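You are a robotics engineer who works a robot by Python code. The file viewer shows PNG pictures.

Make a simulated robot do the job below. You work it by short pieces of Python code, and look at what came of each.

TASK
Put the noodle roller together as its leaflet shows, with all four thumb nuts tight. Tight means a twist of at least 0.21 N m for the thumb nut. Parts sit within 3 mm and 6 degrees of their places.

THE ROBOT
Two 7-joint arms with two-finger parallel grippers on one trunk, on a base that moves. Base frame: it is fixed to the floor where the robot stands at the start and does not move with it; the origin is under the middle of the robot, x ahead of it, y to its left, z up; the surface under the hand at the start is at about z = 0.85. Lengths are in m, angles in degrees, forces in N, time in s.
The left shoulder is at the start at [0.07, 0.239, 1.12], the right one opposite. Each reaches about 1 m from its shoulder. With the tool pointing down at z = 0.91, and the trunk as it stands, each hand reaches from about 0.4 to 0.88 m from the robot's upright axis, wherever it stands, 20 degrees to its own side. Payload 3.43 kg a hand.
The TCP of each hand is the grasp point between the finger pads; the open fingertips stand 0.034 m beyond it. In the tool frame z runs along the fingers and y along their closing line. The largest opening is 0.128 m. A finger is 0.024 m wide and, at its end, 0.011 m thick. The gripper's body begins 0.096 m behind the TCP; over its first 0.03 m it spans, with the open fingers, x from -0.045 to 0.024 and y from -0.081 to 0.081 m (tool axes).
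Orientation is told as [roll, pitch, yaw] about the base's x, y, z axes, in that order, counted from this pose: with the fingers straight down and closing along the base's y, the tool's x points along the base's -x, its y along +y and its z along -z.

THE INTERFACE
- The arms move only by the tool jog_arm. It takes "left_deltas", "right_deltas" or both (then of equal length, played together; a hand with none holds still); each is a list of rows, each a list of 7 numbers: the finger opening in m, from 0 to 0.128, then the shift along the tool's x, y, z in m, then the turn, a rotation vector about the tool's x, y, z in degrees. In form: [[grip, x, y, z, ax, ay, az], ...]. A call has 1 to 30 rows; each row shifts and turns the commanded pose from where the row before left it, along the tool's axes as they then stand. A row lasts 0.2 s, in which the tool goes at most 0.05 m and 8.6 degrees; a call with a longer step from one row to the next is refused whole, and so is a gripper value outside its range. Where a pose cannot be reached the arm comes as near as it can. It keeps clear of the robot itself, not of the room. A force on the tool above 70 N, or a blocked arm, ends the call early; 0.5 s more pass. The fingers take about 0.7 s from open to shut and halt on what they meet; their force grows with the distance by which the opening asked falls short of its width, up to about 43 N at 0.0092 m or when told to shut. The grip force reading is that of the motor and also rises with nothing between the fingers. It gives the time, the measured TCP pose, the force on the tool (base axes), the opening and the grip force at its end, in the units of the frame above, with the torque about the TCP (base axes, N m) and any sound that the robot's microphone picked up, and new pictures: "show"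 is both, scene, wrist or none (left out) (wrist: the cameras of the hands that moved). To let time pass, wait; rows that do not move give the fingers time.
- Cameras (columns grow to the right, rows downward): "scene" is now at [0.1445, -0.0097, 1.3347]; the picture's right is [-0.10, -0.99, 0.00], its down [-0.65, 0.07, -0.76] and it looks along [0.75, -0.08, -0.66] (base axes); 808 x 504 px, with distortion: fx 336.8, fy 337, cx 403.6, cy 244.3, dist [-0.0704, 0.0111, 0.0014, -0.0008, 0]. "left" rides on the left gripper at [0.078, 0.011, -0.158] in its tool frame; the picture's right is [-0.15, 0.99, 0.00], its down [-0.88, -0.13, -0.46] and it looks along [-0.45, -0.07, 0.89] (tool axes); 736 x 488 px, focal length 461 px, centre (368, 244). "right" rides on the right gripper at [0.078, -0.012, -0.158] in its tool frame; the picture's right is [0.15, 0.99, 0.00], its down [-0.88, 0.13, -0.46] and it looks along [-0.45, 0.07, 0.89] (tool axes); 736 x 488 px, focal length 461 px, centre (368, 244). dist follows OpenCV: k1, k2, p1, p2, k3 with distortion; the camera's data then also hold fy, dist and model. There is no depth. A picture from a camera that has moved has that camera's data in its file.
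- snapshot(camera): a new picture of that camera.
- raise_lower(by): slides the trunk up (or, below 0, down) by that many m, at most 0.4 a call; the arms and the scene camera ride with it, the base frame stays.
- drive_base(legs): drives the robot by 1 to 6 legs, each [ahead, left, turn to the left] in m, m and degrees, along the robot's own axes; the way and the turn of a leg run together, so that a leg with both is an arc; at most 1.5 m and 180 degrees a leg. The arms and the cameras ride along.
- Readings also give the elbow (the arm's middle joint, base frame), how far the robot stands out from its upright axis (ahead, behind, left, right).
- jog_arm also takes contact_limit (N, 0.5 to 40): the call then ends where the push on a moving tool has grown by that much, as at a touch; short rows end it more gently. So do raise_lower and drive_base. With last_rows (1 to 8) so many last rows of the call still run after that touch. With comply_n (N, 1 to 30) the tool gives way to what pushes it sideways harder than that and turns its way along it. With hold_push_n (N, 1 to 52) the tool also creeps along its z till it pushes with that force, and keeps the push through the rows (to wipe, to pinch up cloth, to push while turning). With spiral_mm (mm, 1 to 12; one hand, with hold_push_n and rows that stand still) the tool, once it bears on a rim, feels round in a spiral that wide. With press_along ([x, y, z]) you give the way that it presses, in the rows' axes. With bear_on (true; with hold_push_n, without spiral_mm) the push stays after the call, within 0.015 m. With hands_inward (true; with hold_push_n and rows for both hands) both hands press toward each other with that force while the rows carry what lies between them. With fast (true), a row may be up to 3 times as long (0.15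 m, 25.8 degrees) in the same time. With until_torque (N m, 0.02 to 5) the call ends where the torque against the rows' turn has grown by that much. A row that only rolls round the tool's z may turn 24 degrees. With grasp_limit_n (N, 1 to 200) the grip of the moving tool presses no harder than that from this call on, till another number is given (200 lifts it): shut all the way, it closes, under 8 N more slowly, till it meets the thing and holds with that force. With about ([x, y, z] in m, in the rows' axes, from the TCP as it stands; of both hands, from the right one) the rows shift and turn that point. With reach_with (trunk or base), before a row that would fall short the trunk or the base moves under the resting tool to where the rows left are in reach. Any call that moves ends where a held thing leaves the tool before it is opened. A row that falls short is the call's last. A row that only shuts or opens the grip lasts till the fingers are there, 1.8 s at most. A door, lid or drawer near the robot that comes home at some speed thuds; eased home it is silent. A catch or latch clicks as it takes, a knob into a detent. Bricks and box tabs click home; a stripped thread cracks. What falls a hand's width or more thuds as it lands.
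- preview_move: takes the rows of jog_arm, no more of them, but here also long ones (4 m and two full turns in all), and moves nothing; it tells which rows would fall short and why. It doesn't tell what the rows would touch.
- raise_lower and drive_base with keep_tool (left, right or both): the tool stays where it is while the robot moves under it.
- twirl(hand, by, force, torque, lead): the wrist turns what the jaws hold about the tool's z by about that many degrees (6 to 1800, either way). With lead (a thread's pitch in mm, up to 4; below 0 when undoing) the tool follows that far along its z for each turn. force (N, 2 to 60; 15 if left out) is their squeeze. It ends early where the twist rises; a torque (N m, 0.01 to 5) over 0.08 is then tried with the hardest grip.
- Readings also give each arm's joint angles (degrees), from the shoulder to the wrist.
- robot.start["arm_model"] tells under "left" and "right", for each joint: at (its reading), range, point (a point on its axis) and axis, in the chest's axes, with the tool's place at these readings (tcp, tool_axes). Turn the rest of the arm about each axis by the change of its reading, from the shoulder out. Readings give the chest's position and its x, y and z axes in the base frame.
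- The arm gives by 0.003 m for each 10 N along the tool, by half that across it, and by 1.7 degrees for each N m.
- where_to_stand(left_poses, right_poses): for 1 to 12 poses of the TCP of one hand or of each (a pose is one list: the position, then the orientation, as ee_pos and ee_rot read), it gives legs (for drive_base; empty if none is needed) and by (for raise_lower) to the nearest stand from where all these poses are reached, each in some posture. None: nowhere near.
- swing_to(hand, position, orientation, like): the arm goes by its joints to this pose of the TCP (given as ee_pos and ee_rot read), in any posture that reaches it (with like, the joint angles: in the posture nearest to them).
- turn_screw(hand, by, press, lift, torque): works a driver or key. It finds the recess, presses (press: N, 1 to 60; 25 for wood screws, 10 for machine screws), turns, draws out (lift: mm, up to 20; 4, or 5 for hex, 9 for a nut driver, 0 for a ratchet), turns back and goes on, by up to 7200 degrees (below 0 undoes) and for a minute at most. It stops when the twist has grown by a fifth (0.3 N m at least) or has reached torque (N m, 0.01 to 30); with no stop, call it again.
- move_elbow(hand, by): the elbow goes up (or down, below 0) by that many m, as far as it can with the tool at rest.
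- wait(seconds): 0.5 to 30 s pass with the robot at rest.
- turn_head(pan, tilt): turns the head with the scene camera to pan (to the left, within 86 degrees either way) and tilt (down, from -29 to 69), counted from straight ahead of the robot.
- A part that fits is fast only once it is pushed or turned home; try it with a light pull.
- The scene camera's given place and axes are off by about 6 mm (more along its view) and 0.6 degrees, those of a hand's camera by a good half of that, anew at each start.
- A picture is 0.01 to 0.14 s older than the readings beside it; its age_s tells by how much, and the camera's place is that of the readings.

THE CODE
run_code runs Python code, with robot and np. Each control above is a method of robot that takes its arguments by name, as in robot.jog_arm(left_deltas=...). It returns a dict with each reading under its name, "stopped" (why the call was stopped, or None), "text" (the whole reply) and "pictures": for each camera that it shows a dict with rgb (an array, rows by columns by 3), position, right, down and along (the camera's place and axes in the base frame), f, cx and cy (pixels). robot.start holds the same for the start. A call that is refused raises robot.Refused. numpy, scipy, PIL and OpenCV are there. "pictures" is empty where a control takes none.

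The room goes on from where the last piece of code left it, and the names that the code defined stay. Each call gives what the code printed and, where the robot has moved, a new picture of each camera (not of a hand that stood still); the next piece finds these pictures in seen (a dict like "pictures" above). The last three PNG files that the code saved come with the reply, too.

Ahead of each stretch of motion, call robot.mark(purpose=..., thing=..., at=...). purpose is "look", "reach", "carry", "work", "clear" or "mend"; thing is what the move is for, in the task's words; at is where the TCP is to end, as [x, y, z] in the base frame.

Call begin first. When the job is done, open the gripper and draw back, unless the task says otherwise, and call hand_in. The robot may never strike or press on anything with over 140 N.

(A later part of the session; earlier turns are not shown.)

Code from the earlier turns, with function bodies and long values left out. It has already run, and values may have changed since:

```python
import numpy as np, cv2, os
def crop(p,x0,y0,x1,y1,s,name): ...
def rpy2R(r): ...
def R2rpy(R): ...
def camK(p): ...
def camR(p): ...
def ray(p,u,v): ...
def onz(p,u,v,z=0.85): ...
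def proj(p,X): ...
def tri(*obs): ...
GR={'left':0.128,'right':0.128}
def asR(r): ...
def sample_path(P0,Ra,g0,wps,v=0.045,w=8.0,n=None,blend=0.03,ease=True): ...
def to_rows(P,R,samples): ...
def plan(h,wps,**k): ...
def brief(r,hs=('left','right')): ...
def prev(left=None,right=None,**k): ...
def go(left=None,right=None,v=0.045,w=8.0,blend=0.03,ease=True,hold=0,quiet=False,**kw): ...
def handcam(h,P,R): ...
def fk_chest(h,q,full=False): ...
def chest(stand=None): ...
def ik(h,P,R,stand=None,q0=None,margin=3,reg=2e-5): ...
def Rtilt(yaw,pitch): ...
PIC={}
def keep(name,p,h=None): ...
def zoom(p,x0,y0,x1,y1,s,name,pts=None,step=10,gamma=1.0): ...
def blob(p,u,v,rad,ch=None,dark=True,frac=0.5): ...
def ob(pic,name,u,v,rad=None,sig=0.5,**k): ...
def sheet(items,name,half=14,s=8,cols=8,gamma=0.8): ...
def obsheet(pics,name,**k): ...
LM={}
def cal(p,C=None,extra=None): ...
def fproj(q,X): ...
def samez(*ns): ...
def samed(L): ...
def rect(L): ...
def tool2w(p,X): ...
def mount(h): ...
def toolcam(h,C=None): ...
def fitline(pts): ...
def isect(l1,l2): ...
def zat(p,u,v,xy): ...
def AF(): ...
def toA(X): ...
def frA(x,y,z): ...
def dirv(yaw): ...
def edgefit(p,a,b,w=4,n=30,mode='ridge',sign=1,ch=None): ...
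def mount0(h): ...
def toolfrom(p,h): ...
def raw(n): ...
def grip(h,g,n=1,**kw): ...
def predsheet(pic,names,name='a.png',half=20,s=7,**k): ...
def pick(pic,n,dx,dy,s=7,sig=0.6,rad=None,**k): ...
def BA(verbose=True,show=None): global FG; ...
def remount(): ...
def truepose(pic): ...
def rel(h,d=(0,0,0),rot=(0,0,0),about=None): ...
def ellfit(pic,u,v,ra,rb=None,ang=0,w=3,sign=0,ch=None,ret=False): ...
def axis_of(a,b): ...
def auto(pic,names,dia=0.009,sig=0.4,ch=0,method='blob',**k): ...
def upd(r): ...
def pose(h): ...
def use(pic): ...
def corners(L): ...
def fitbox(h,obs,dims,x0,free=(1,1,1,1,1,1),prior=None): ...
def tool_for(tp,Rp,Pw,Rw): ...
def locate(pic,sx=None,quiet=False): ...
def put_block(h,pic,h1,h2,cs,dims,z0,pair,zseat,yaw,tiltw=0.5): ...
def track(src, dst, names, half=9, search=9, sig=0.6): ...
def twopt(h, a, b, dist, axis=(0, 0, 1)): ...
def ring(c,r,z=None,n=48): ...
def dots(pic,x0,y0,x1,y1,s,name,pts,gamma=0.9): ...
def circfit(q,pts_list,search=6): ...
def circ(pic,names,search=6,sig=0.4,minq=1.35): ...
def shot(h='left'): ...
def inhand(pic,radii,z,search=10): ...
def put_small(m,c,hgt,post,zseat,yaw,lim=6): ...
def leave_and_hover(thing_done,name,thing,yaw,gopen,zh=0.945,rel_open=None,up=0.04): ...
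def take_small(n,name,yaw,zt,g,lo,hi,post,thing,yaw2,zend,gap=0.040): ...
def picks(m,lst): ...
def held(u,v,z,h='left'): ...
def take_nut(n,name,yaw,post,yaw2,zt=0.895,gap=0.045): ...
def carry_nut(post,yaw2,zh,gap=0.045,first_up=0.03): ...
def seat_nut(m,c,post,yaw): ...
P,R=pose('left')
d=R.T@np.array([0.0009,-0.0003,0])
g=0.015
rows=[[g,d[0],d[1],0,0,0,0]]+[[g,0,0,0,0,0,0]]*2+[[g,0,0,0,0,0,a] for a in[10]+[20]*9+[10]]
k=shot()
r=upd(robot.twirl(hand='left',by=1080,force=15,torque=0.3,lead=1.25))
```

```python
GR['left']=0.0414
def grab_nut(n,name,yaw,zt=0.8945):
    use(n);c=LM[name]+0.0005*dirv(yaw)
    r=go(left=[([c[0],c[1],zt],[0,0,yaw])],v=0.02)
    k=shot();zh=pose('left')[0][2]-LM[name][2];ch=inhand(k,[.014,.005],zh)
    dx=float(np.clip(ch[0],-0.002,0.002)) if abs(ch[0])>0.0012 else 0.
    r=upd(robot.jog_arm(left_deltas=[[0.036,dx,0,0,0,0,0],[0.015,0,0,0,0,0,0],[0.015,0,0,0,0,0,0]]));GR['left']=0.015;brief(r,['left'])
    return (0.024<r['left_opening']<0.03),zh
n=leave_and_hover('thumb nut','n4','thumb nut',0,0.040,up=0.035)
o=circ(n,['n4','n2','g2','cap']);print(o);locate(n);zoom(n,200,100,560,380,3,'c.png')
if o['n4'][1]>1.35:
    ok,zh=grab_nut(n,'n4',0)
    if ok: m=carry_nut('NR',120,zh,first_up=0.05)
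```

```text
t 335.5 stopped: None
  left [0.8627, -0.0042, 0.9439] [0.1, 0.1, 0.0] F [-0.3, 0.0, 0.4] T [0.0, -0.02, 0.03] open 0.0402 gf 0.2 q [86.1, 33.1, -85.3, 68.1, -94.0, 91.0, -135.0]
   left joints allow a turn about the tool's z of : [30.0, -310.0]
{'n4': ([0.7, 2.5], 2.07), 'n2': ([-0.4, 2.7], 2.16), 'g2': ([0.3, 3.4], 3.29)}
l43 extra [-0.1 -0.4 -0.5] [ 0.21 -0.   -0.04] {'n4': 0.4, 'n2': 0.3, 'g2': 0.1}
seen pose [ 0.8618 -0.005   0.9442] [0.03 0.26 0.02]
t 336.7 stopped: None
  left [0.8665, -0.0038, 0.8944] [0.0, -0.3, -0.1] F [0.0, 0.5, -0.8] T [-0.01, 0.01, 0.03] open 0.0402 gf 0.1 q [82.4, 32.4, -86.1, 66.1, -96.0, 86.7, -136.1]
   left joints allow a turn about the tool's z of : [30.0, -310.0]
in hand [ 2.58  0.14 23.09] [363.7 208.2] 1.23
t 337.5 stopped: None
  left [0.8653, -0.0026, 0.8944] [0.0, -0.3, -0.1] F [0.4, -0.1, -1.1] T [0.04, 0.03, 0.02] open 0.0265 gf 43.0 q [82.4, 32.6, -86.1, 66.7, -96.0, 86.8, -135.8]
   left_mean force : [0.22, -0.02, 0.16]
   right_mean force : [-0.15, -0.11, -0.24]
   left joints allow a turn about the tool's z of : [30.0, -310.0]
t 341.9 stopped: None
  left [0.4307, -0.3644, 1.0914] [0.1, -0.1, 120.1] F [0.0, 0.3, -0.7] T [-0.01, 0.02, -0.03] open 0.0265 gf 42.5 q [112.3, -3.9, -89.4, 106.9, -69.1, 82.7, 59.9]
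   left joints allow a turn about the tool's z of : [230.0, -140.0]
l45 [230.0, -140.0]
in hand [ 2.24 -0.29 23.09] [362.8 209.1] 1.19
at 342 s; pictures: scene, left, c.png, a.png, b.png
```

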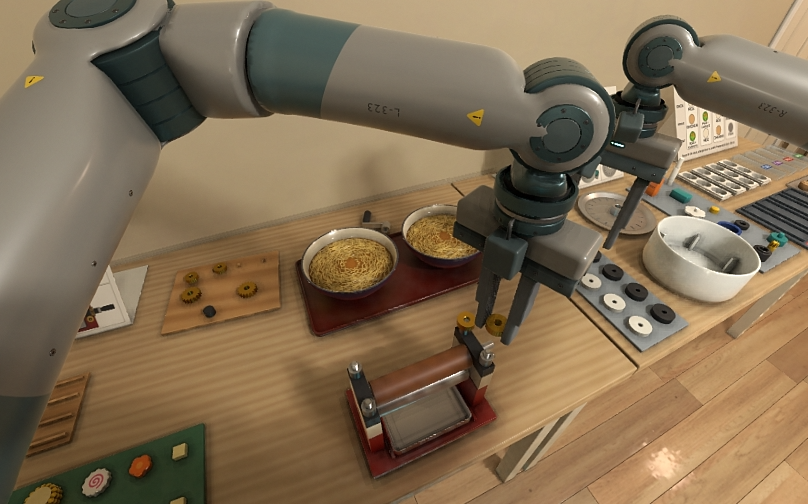

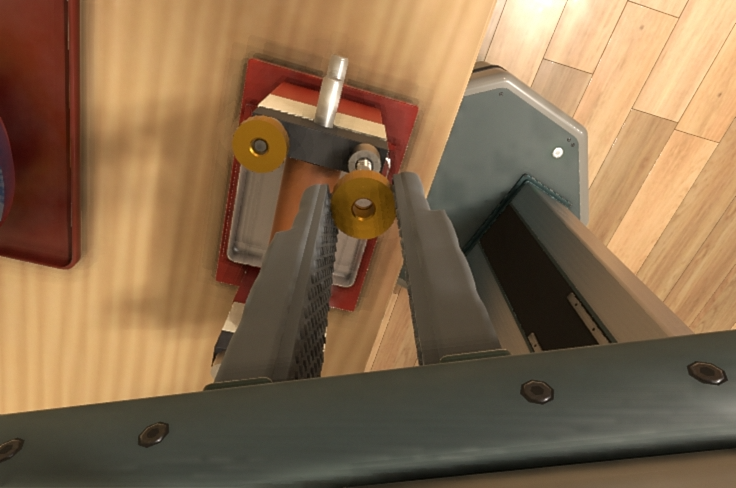

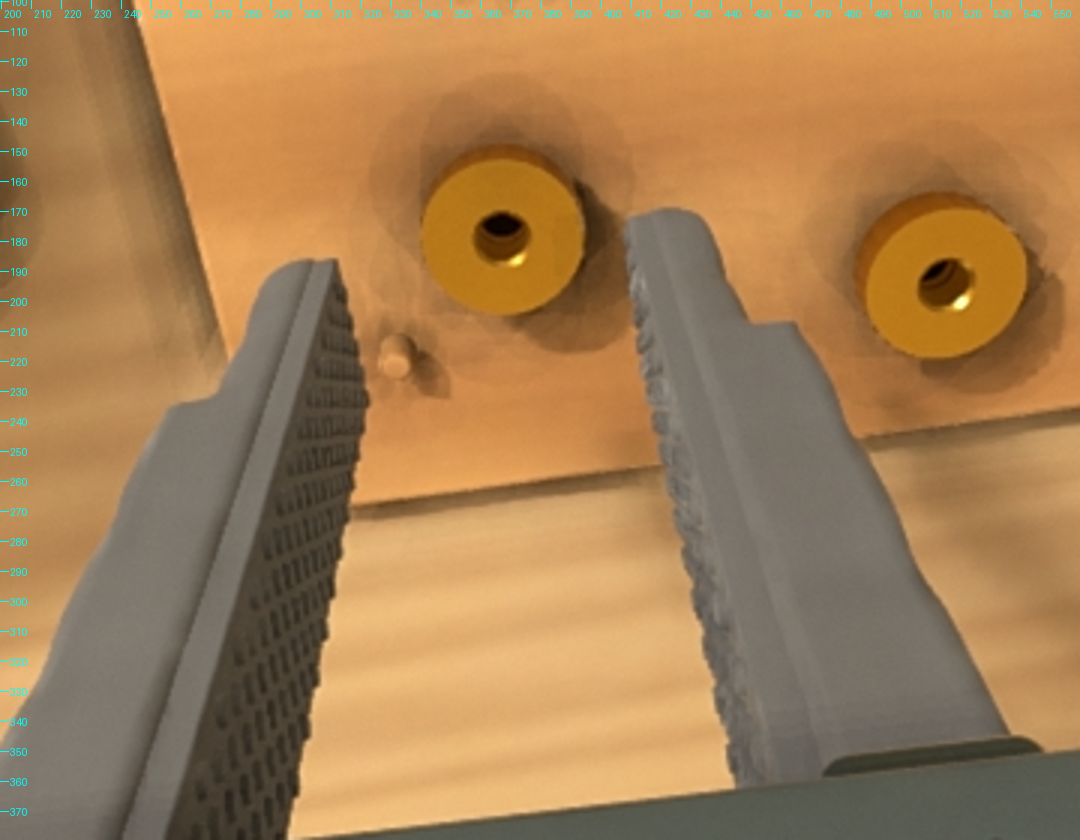

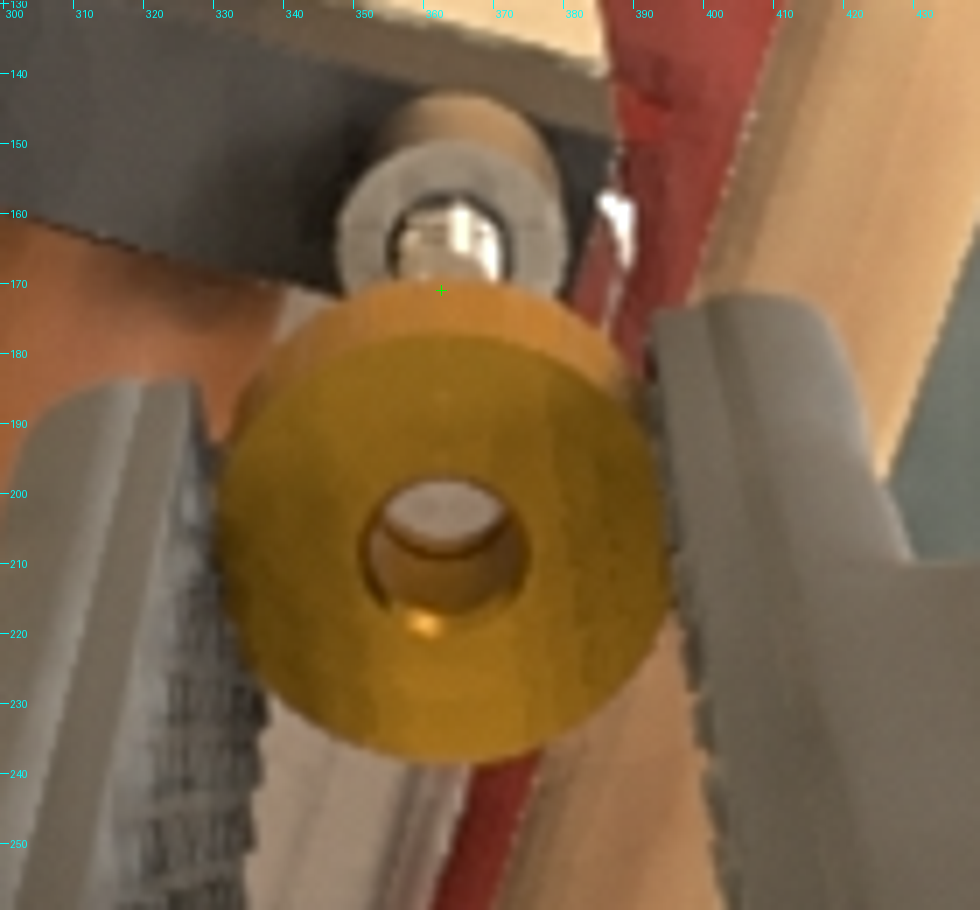

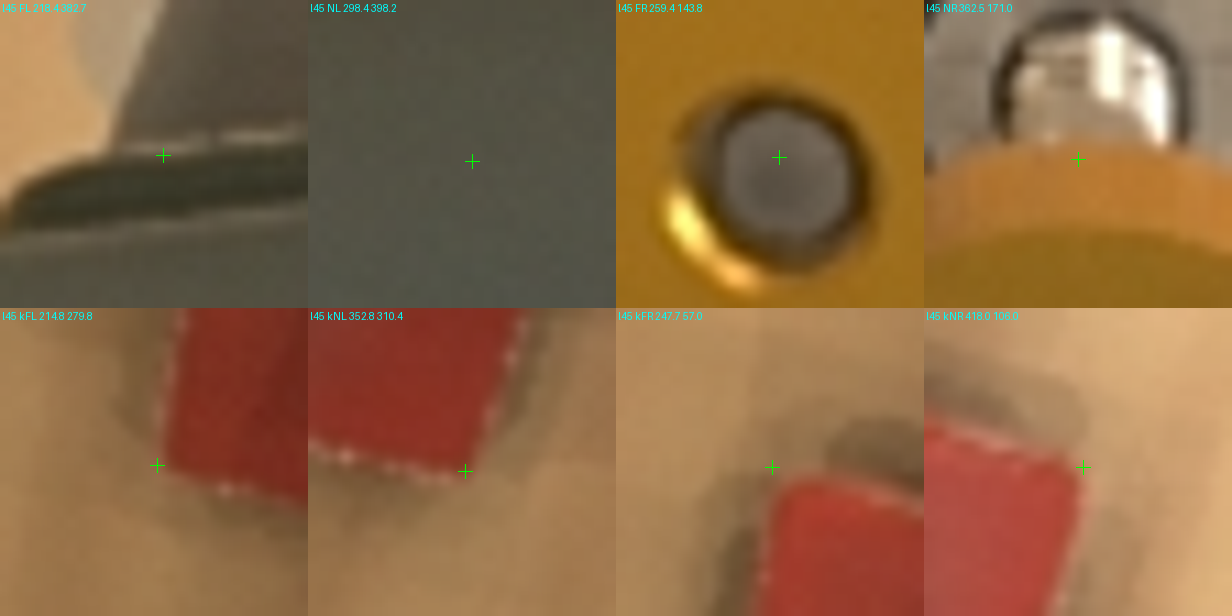

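```python
picks(m,[('FR',7,14),('kFL',2,7),('kNL',3,13),('kFR',8,3),('kNR',8,4)]);pick(m,'NR',7,10,s=11,sig=0.8)
CN=held(363,209,0.0235)
r=seat_nut(m,CN,'NR',120)
```

```text
in hand [ 2.11 -0.21 23.5 ]
l45 extra [-0.1 -0.4  0.1] [ 0.05 -0.04 -0.03] {'FR': 0.2, 'kFL': 0.2, 'kNL': 0.4, 'kFR': 0.6, 'kNR': 0.5, 'NR': 0.1}
seen pose [ 0.431  -0.3653  1.0915] [  0.11   0.12 120.04]
aim [ 0.4295 -0.3615  1.0489] tip level at 1.0449144034837616
t 343.2 stopped: None
  left [0.4302, -0.3597, 1.0479] [0.0, -0.1, 120.0] F [-0.9, -0.1, -0.9] T [-0.03, 0.02, -0.01] open 0.0265 gf 43.0 q [109.2, -4.1, -92.9, 109.6, -73.5, 79.7, 62.0]
   left joints allow a turn about the tool's z of : [230.0, -130.0]
t 345.1 stopped: stopped in row 7 (left hand): the force on the tool changed by as much as was asked; the commanded pose now lies on the row's line, as far along as the tool got
  left [0.4288, -0.3613, 1.0387] [0.1, -0.1, 120.0] F [-0.8, -0.3, -0.4] T [0.02, 0.01, 0.02] open 0.0265 gf 43.4 q [108.4, -4.2, -93.7, 109.8, -74.3, 79.2, 62.3]
   left joints allow a turn about the tool's z of : [230.0, -130.0]
   stopped in row 7 (left hand) : the force on the tool changed by as much as was asked; the commanded pose now lies on the row's line, as far along as the tool got
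at 345 s; pictures: scene, left
```

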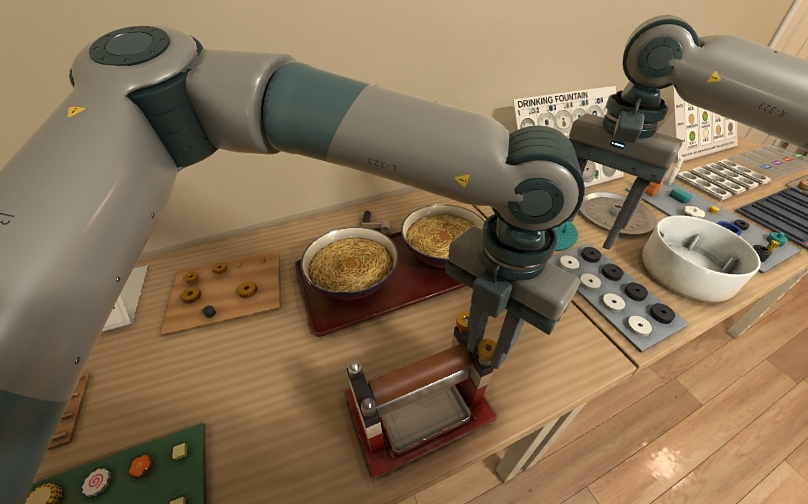

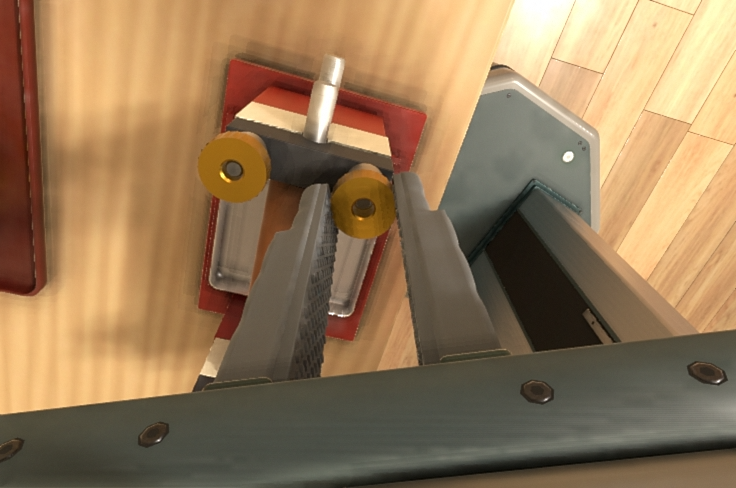

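```python
def start_nut(post,c,ang=200):
    robot.mark(purpose='work',thing='thumb nut',at=[LM[post][0],LM[post][1],1.034])
    g=0.015;nr=int(np.ceil(ang/20))-1
    rows=[[g,0,0,0,0,0,0]]*2+[[g,0,0,0,0,0,a] for a in[10]+[(ang-20)/nr]*nr+[10]]
    r=upd(robot.jog_arm(left_deltas=rows,hold_push_n=5,until_torque=0.15,about=[float(c[0]),float(c[1]),0.0]));brief(r,['left']);return r
def wind_back(c,ang=180):
    g=0.037;nr=int(np.ceil(ang/20))-1
    rows=[[g,0,0,0,0,0,0],[g,float(c[0]),float(c[1]),-0.0008,0,0,0]]+[[g,0,0,0,0,0,-a] for a in[10]+[(ang-20)/nr]*nr+[10]]
    r=upd(robot.jog_arm(left_deltas=rows));GR['left']=g;brief(r,['left'])
    k=shot();c2=inhand(k,[.014,.005],pose('left')[0][2]-1.0143);zoom(k,300,150,440,260,7,'a.png',gamma=0.9);return c2
r=start_nut('NR',CN)
if not r['stopped']: c2=wind_back(CN)
```

```text
t 348.7 stopped: None
  left [0.4304, -0.3644, 1.0383] [0.0, -0.1, -79.6] F [-3.0, -2.3, 2.7] T [0.01, -0.01, 0.0] open 0.0265 gf 42.2 q [94.9, -5.2, -81.9, 109.0, -83.1, 95.5, -134.6]
   left joints allow a turn about the tool's z of : [30.0, -330.0]
t 352.6 stopped: None
  left [0.4305, -0.3623, 1.0371] [0.0, -0.4, 100.0] F [-0.5, 0.1, 0.0] T [0.02, -0.01, 0.02] open 0.0377 gf 0.0 q [105.0, -4.4, -90.7, 109.1, -76.4, 83.7, 42.8]
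   left joints allow a turn about the tool's z of : [210.0, -150.0]
in hand [ 0.16  0.45 22.8 ] [365.3 213.7] 1.2
at 353 s; pictures: scene, left, a.png
```

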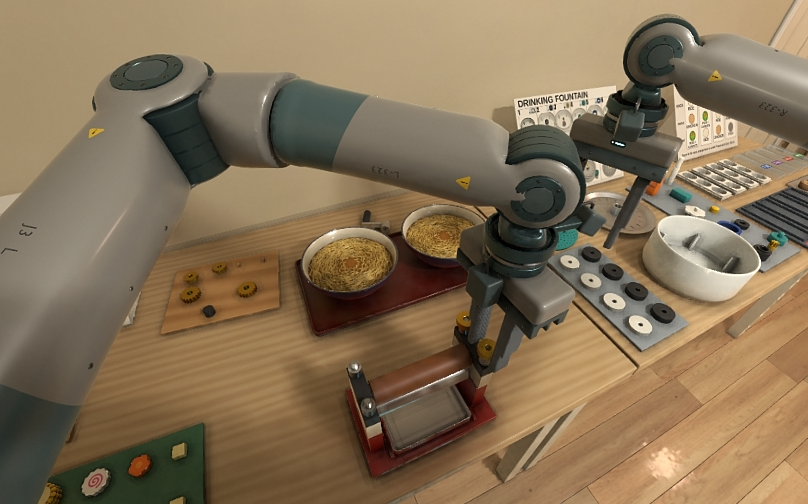

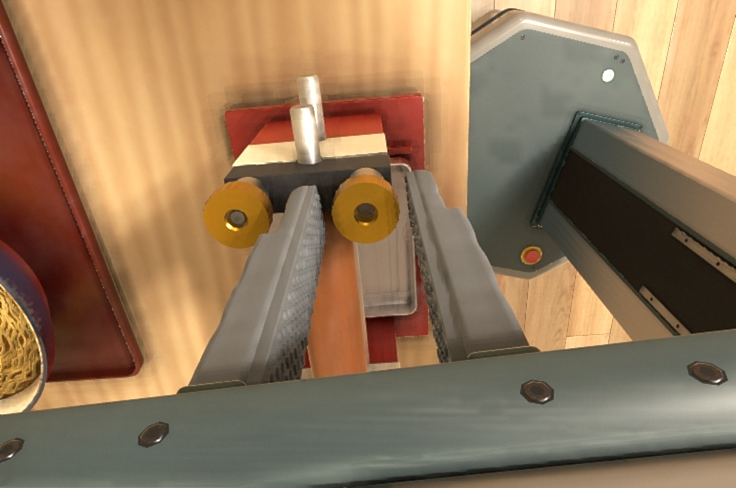

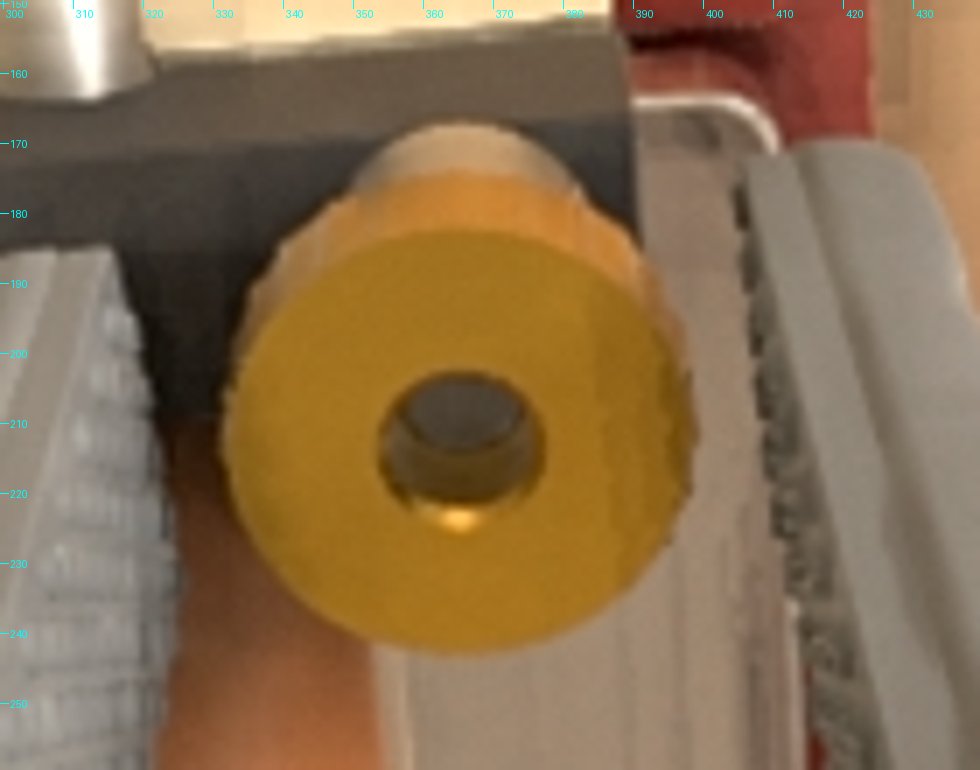

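```python
def run_down(tq=0.3,maxcalls=2):
    tot=0
    for i in range(maxcalls):
        r=upd(robot.twirl(hand='left',by=1800 if i==0 else 900,force=15,torque=tq,lead=1.25));GR['left']=r['left_opening'];brief(r,['left']);tot+=r['fingers rolled']
        if r['stopped']: break
    k=shot();zoom(k,300,150,440,260,7,'a.png',gamma=0.9);print('rolled',tot);return r
r=run_down()
```

```text
t 412.9 stopped: None
  left [0.4306, -0.3638, 1.0352] [-0.1, -0.8, -89.5] F [0.8, -0.1, -0.8] T [-0.02, 0.03, 0.0] open 0.0419 gf 0.0 q [91.4, -5.2, -79.0, 109.9, -85.5, 99.1, -143.9]
   left_mean force : [-0.14, 0.09, 0.01]
   right_mean force : [0.2, -0.31, 0.11]
   fingers rolled : 1090.0
   strokes : 7
t 435.6 stopped: the twist at the wrist rose to the torque asked for
  left [0.4297, -0.3623, 1.0346] [-0.3, -0.2, -53.8] F [0.1, 0.5, 0.3] T [0.0, -0.02, -0.03] open 0.0416 gf 0.1 q [92.3, -5.1, -79.9, 109.6, -84.9, 98.1, -108.2]
   left_mean force : [-0.19, 0.0, -0.37]
   right_mean force : [-0.03, 0.04, -0.04]
   fingers rolled : 144.0
   strokes : 3
rolled 1234.0
at 436 s; pictures: scene, left, a.png
```

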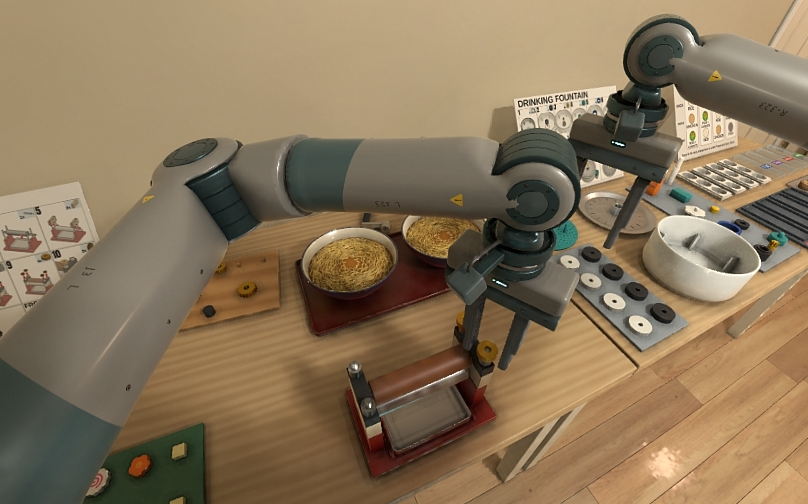

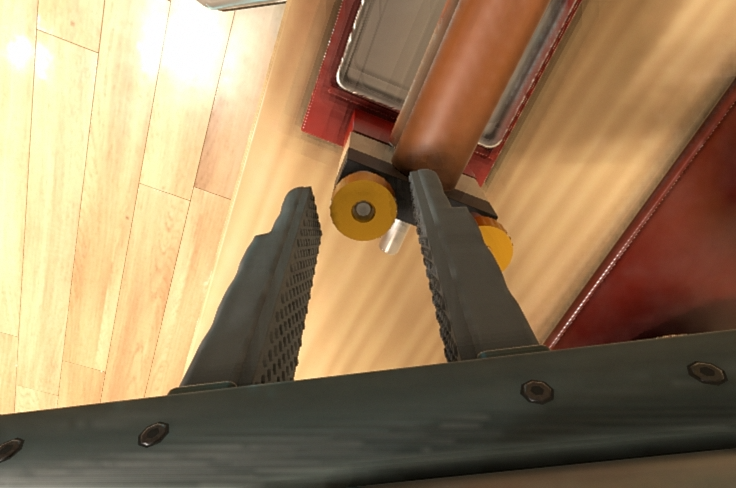

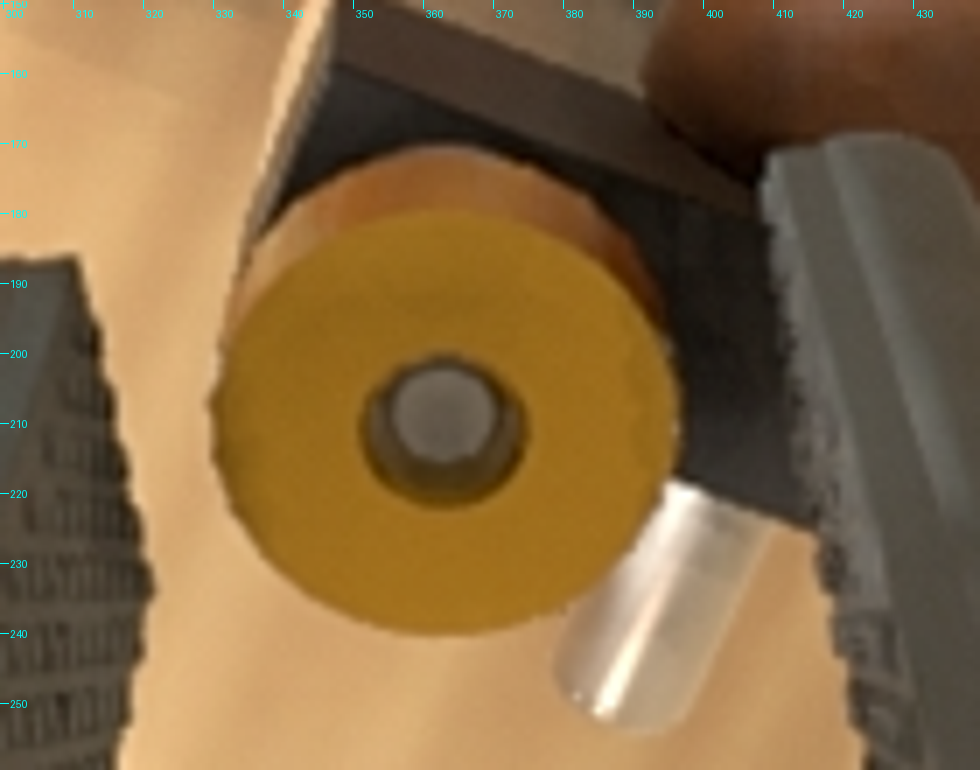

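```python
n=leave_and_hover('thumb nut','n2','thumb nut',85,0.040,up=0.035)
o=circ(n,['n2','n1','g1','cap']);print(o);locate(n);zoom(n,200,100,560,380,3,'c.png')
if o['n2'][1]>1.35:
    ok,zh=grab_nut(n,'n2',85)
    if ok: m=carry_nut('FL',110,zh,gap=0.052,first_up=0.05)
```

```text
t 440.8 stopped: None
  left [0.8832, 0.0731, 0.9435] [-0.3, 0.1, 85.0] F [0.6, 0.6, -0.5] T [0.04, -0.02, 0.0] open 0.0405 gf 0.1 q [88.5, 37.8, -89.3, 63.2, -91.1, 88.7, -59.3]
   left joints allow a turn about the tool's z of : [110.0, -230.0]
{'n2': ([-2.2, 0.3], 1.96), 'n1': ([-2.1, 0.3], 1.82), 'g1': ([-1.0, 0.9], 2.73), 'cap': ([-0.5, 1.3], 2.14)}
l48 extra [ 0.6 -0.3  0.8] [-0.01  0.09 -0.22] {'n2': 0.6, 'n1': 0.5, 'g1': 0.4, 'cap': 0.4}
seen pose [0.8829 0.0721 0.9443] [-0.29  0.12 85.19]
t 442.1 stopped: None
  left [0.8834, 0.0717, 0.8944] [0.4, -0.1, 84.9] F [-0.2, 0.4, 0.3] T [0.0, 0.0, -0.01] open 0.0405 gf 0.0 q [84.6, 36.7, -89.9, 61.1, -92.2, 85.3, -60.4]
   left joints allow a turn about the tool's z of : [110.0, -230.0]
in hand [ 0.18 -0.56 23.1 ] [362.9 213.7] 1.21
t 443.3 stopped: None
  left [0.8835, 0.0715, 0.8941] [0.0, 0.1, 84.9] F [-0.2, 0.0, -0.4] T [-0.01, -0.02, 0.01] open 0.0265 gf 43.5 q [84.6, 37.0, -89.9, 61.6, -92.4, 84.9, -60.1]
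   left_mean force : [0.1, -0.29, 0.18]
   right_mean force : [-0.2, 0.16, 0.03]
   left joints allow a turn about the tool's z of : [110.0, -230.0]
t 447.1 stopped: None
  left [0.4709, -0.1856, 1.099] [0.3, -0.3, 110.2] F [0.4, -0.8, -0.8] T [0.01, 0.0, 0.0] open 0.0264 gf 42.7 q [108.2, 21.0, -84.2, 127.6, -68.8, 89.2, 47.7]
   left joints allow a turn about the tool's z of : [220.0, -190.0]
l50 [220.0, -190.0]
in hand [ 0.34 -0.12 23.1 ] [363.9 213.2] 1.24
at 447 s; pictures: scene, left, c.png, a.png, b.png
```

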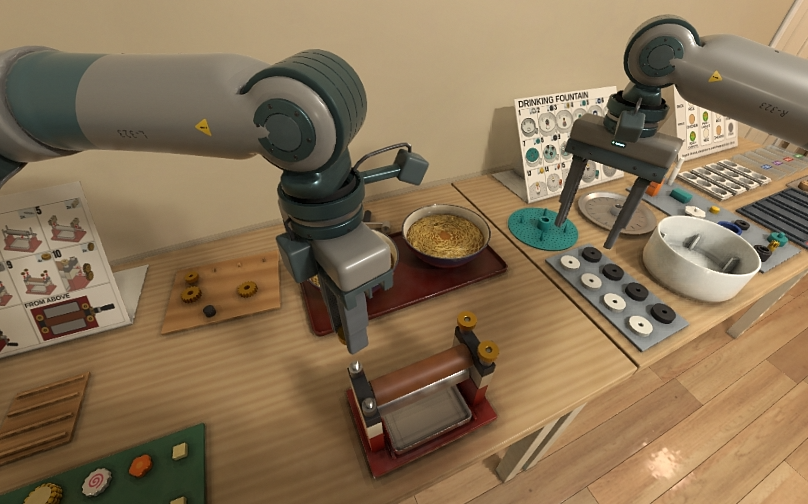

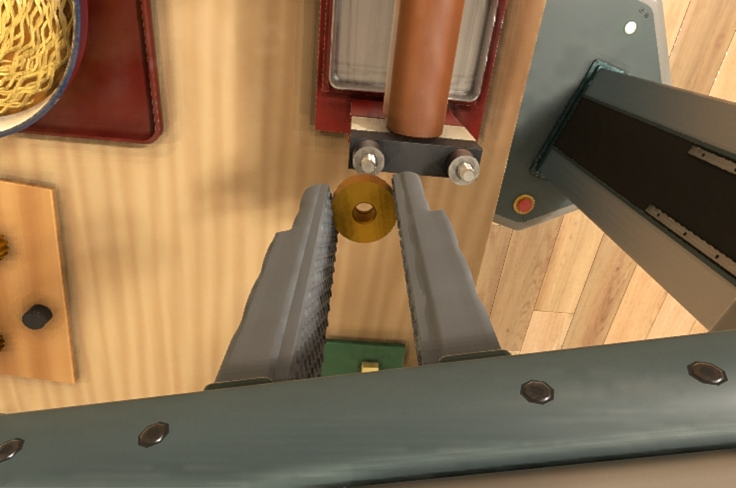

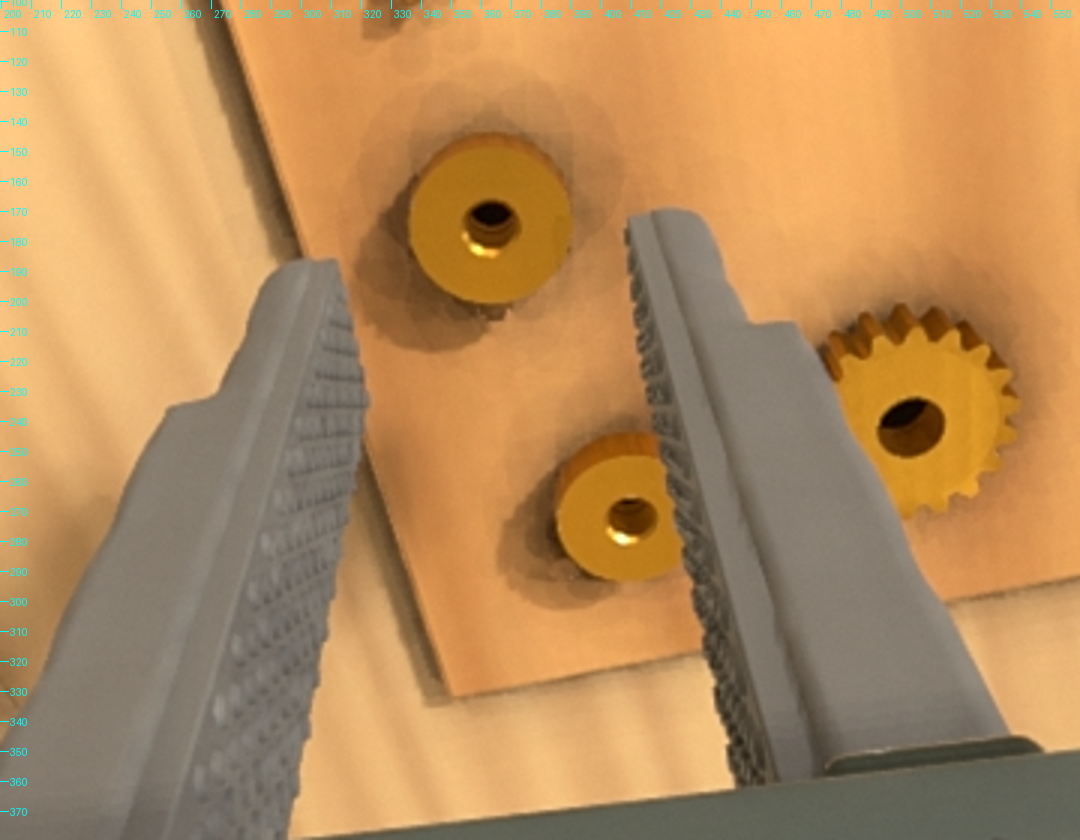

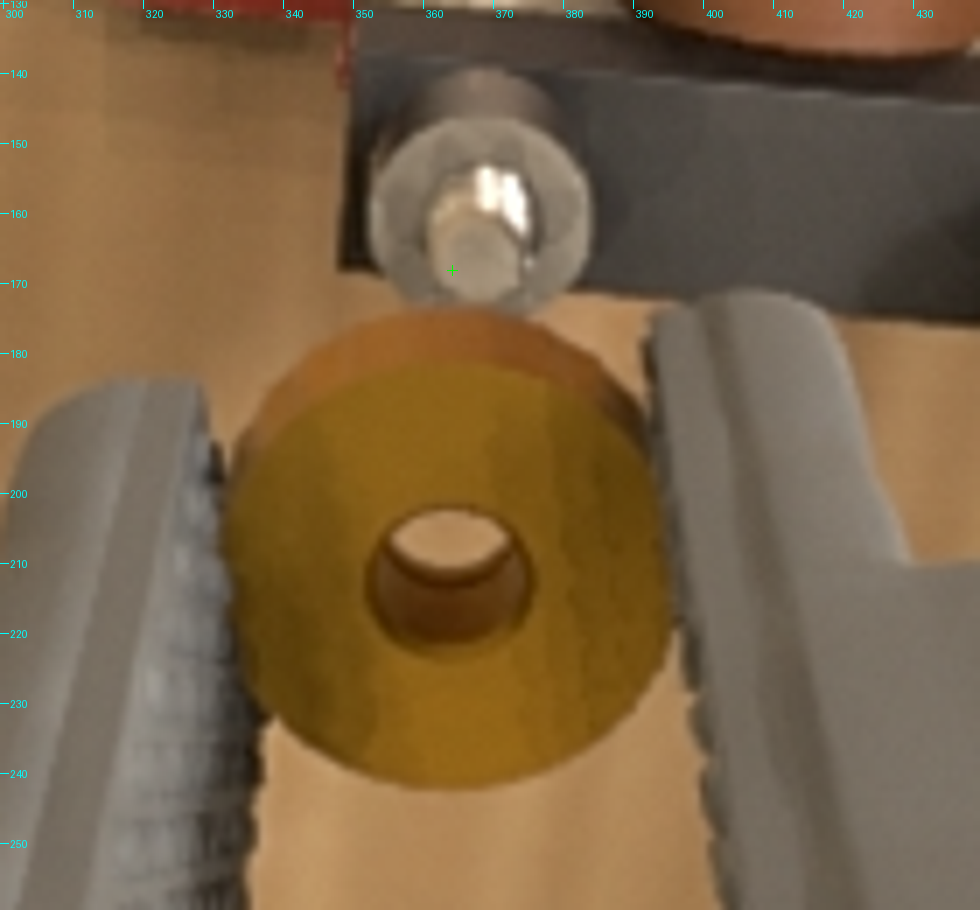

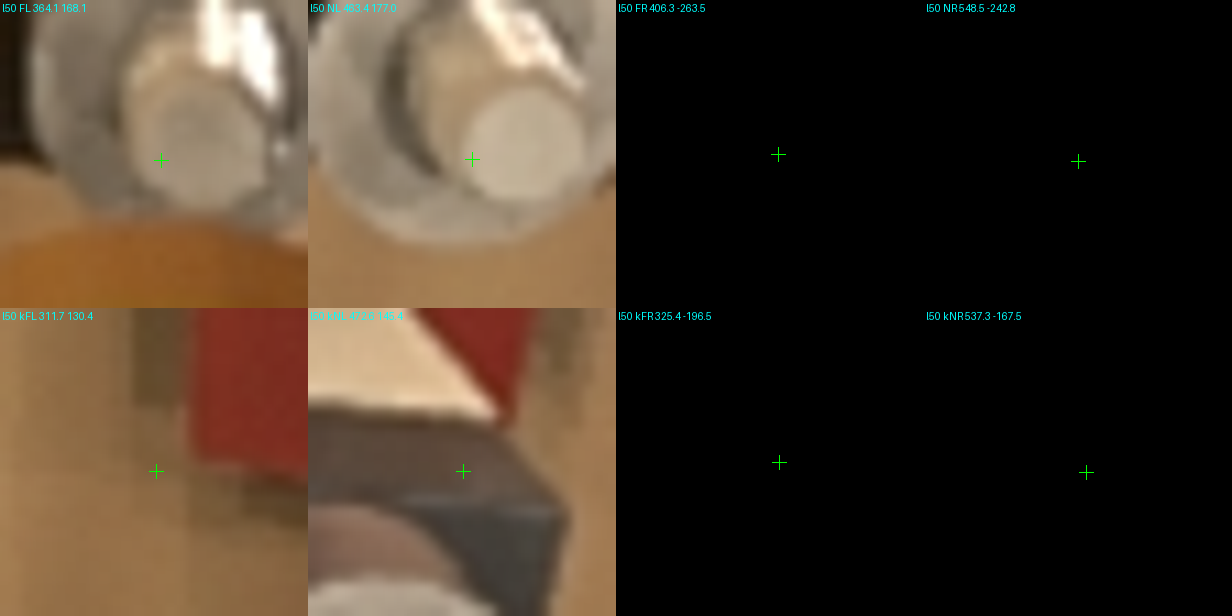

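```python
import inspect
print(m, pose('left'))
```

```text
l50 (array([ 0.4709, -0.1856,  1.099 ]), array([[ 0.3453, -0.9385, -0.0067],
       [-0.9385, -0.3453,  0.0031],
       [-0.0052,  0.0052, -1.    ]]))
at 447 s; pictures: none, as the robot has not moved
```

```python
m2=shot();print(m2)
predsheet(m2,['FL','NL','FR','NR','kFL','kNL','kFR','kNR'],'b.png',half=14,s=11,cols=4,gamma=0.9)
from PIL import Image
Image.fromarray(PIC[m2]['rgb']).resize((1472,976),Image.LANCZOS).save('a.png')
print({k:np.round(v,4) for k,v in LM.items()})
```

```text
l51
{'FL': array([ 0.4675, -0.1864,  1.0071]), 'FR': array([ 0.4862, -0.3572,  1.007 ]), 'NL': array([ 0.412 , -0.1924,  1.0071]), 'NR': array([ 0.4307, -0.3633,  1.0071]), 'b1a': array([0.7396, 0.2213, 0.8689]), 'b1b': array([0.7417, 0.2772, 0.8689]), 'b2f': array([ 0.5445, -0.0502,  0.8688]), 'b2n': array([ 0.495 , -0.0758,  0.8689]), 'c1a': array([ 0.5921, -0.3765,  0.8865]), 'c1b': array([ 0.5719, -0.4285,  0.8864]), 'c2a': array([ 0.534 , -0.5003,  0.8865]), 'c2b': array([ 0.4899, -0.5346,  0.8865]), 'g1': array([0.8171, 0.1284, 0.8691]), 'g2': array([0.7963, 0.0063, 0.8691]), 'n1': array([0.8713, 0.1348, 0.8713]), 'n2': array([0.8836, 0.0719, 0.8713]), 'n3': array([0.8136, 0.0614, 0.8713]), 'n4': array([ 0.8639, -0.004 ,  0.8713]), 'r1f': array([0.6312, 0.0598, 0.9111]), 'r1n': array([0.5753, 0.0584, 0.9111]), 'r2f': array([ 0.6654, -0.0392,  0.9112]), 'r2n': array([ 0.6098, -0.0336,  0.9111]), 's1': array([ 0.8681, -0.044 ,  0.8713]), 's2': array([ 0.8226, -0.0399,  0.8713]), 's3': array([ 0.7539, -0.0096,  0.8712]), 's4': array([0.7615, 0.1358, 0.8713]), 'kFL': array([ 0.5068, -0.1632,  0.8614]), 'kFR': array([ 0.5295, -0.3713,  0.8614]), 'kNL': array([ 0.3689, -0.1783,  0.8614]), 'kNR': array([ 0.3915, -0.3862,  0.8615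]), 'cap': array([0.7548, 0.0818, 0.8716]), 'n3old': array([0.8236, 0.075 , 0.8713])}
at 447 s; pictures: b.png, a.png
```

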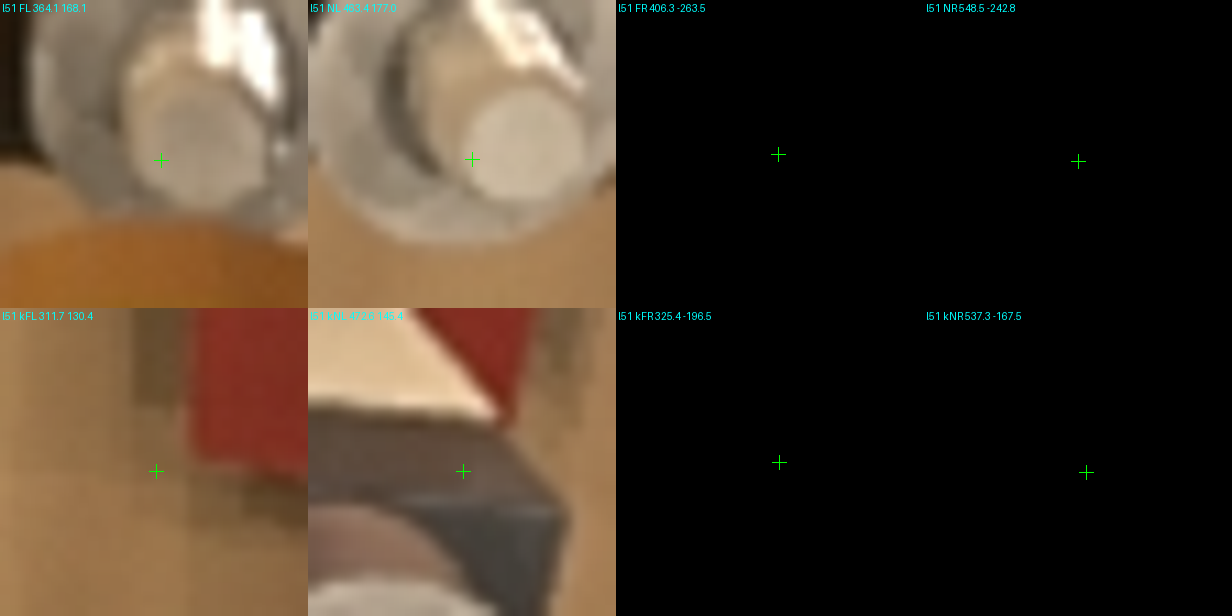

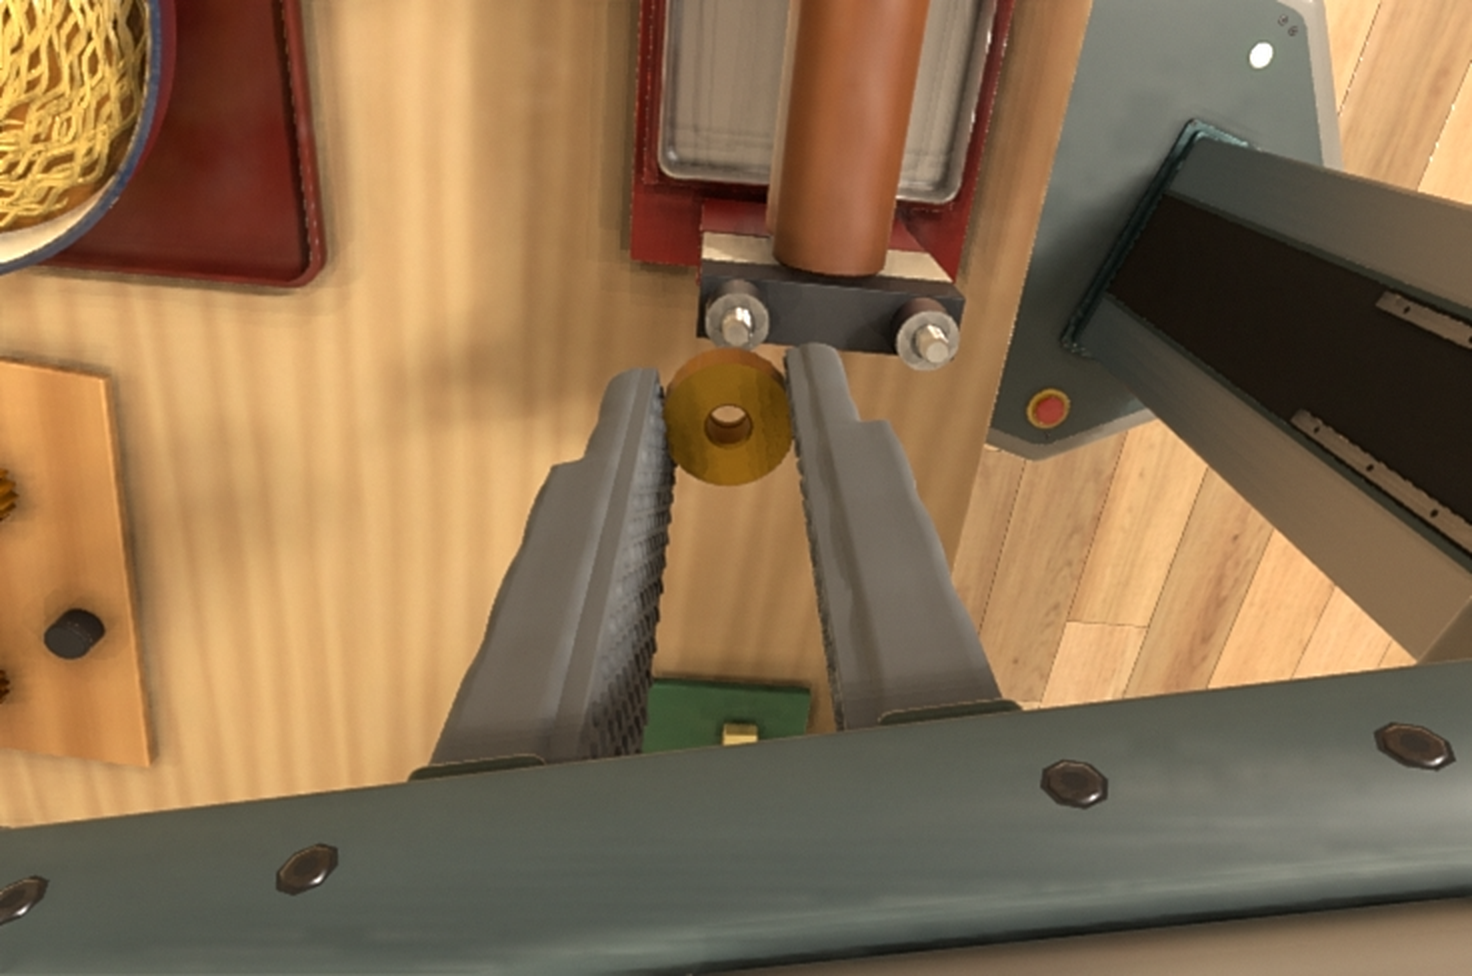

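```python
print(circ(m2,['cap'],search=8))
predsheet(m2,['cap','FL','NL','kFL'],'b.png',half=22,s=7,cols=4,gamma=0.9)
r=robot.snapshot(camera='scene');S=r['pictures']['scene']
Image.fromarray(S['rgb']).resize((1616,1008),Image.LANCZOS).save('a.png')
```

```text
{'cap': ([1.8, -0.2], 2.25)}
at 447 s; pictures: b.png, a.png
```

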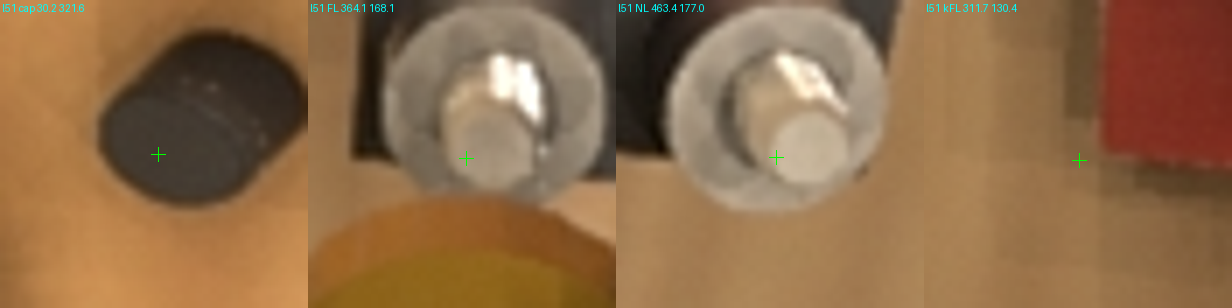

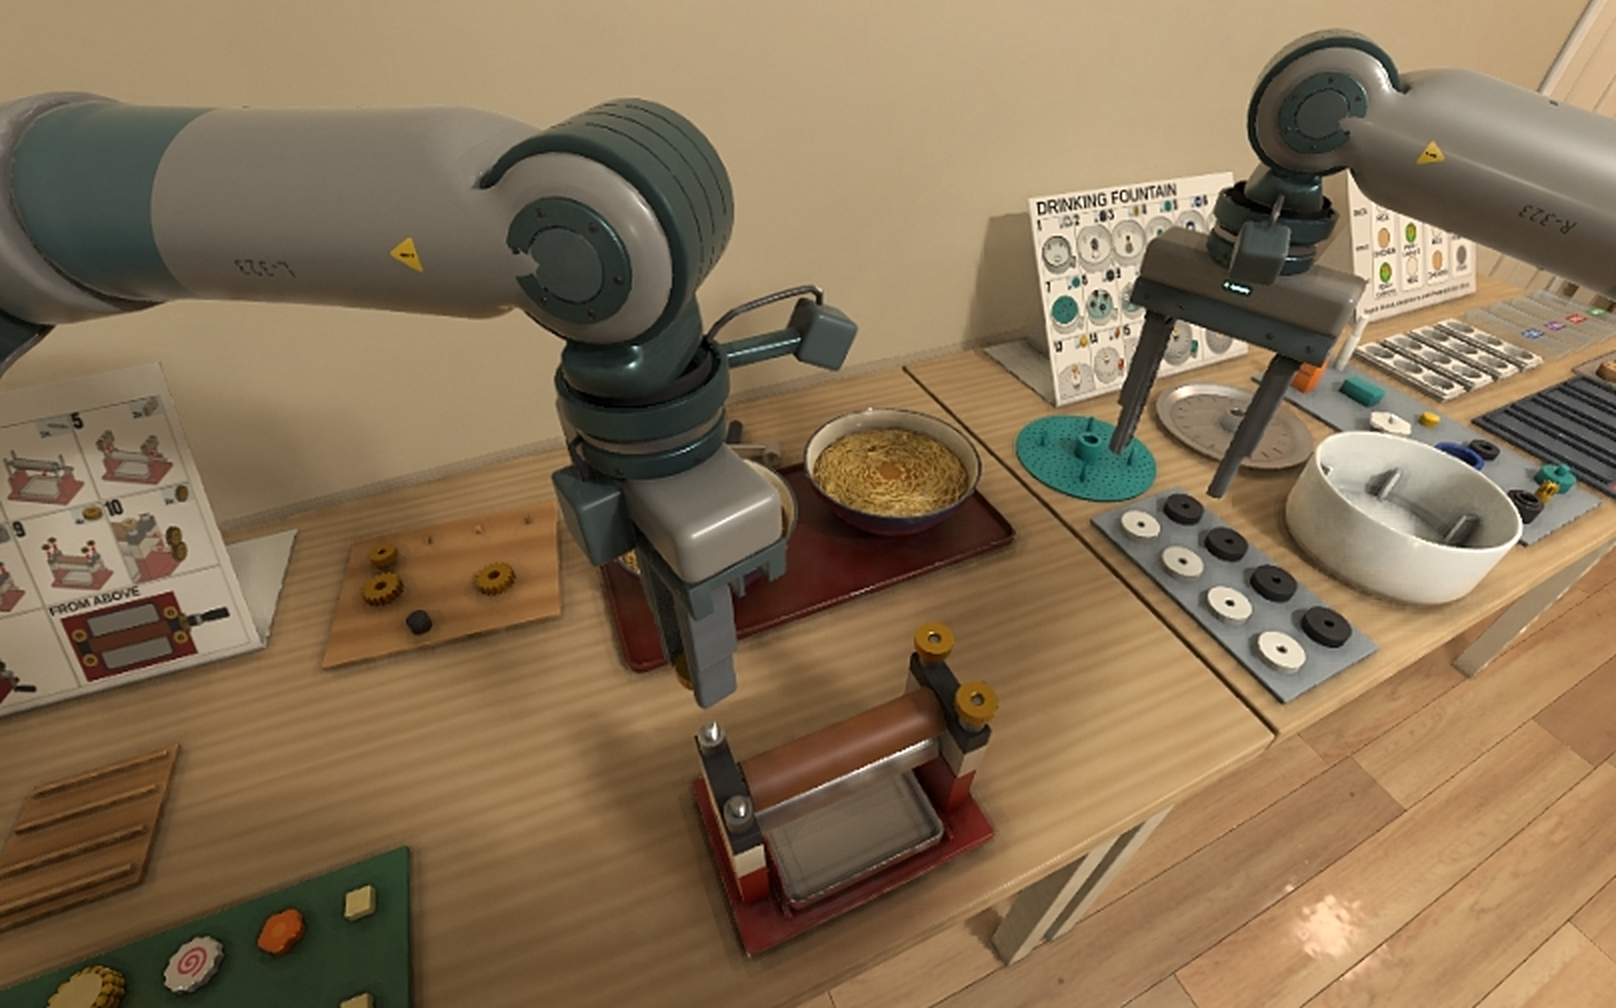

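```python
picks(m,[('FL',45,-14),('NL',53,-14),('kFL',35,-9)])
CN=held(363.9,213.2,0.0235)
r=seat_nut(m,CN,'FL',110)
print(pose('left')[0])
k=shot();zoom(k,300,150,440,260,7,'a.png',gamma=0.9)
```

```text
in hand [ 0.18 -0.12 23.5 ]
l50 extra [-0.7  0.2  0.4] [-0.09 -0.35  0.01] {'FL': 0.1, 'NL': 0.4, 'kFL': 0.5}
seen pose [ 0.4705 -0.1881  1.099 ] [  0.14  -0.36 109.97]
aim [ 0.4674 -0.1862  1.0489] tip level at 1.04487009094688
t 449.4 stopped: None
  left [0.4655, -0.1858, 1.0469] [-0.1, -0.1, 110.0] F [0.6, -0.3, -0.2] T [0.0, 0.0, 0.0] open 0.0264 gf 43.2 q [103.7, 20.6, -87.9, 131.2, -76.0, 86.8, 50.8]
   left joints allow a turn about the tool's z of : [220.0, -180.0]
t 450.9 stopped: stopped in row 5 (left hand): the force on the tool changed by as much as was asked; the commanded pose now lies on the row's line, as far along as the tool got
  left [0.4666, -0.1841, 1.0444] [-0.3, 0.1, 110.3] F [0.2, -1.0, 0.3] T [0.01, -0.01, 0.01] open 0.0264 gf 43.2 q [103.4, 20.6, -88.2, 131.5, -76.7, 86.7, 51.2]
   left joints allow a turn about the tool's z of : [220.0, -180.0]
   stopped in row 5 (left hand) : the force on the tool changed by as much as was asked; the commanded pose now lies on the row's line, as far along as the tool got
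[ 0.4666 -0.1841  1.0444]
at 451 s; pictures: scene, left, a.png
```

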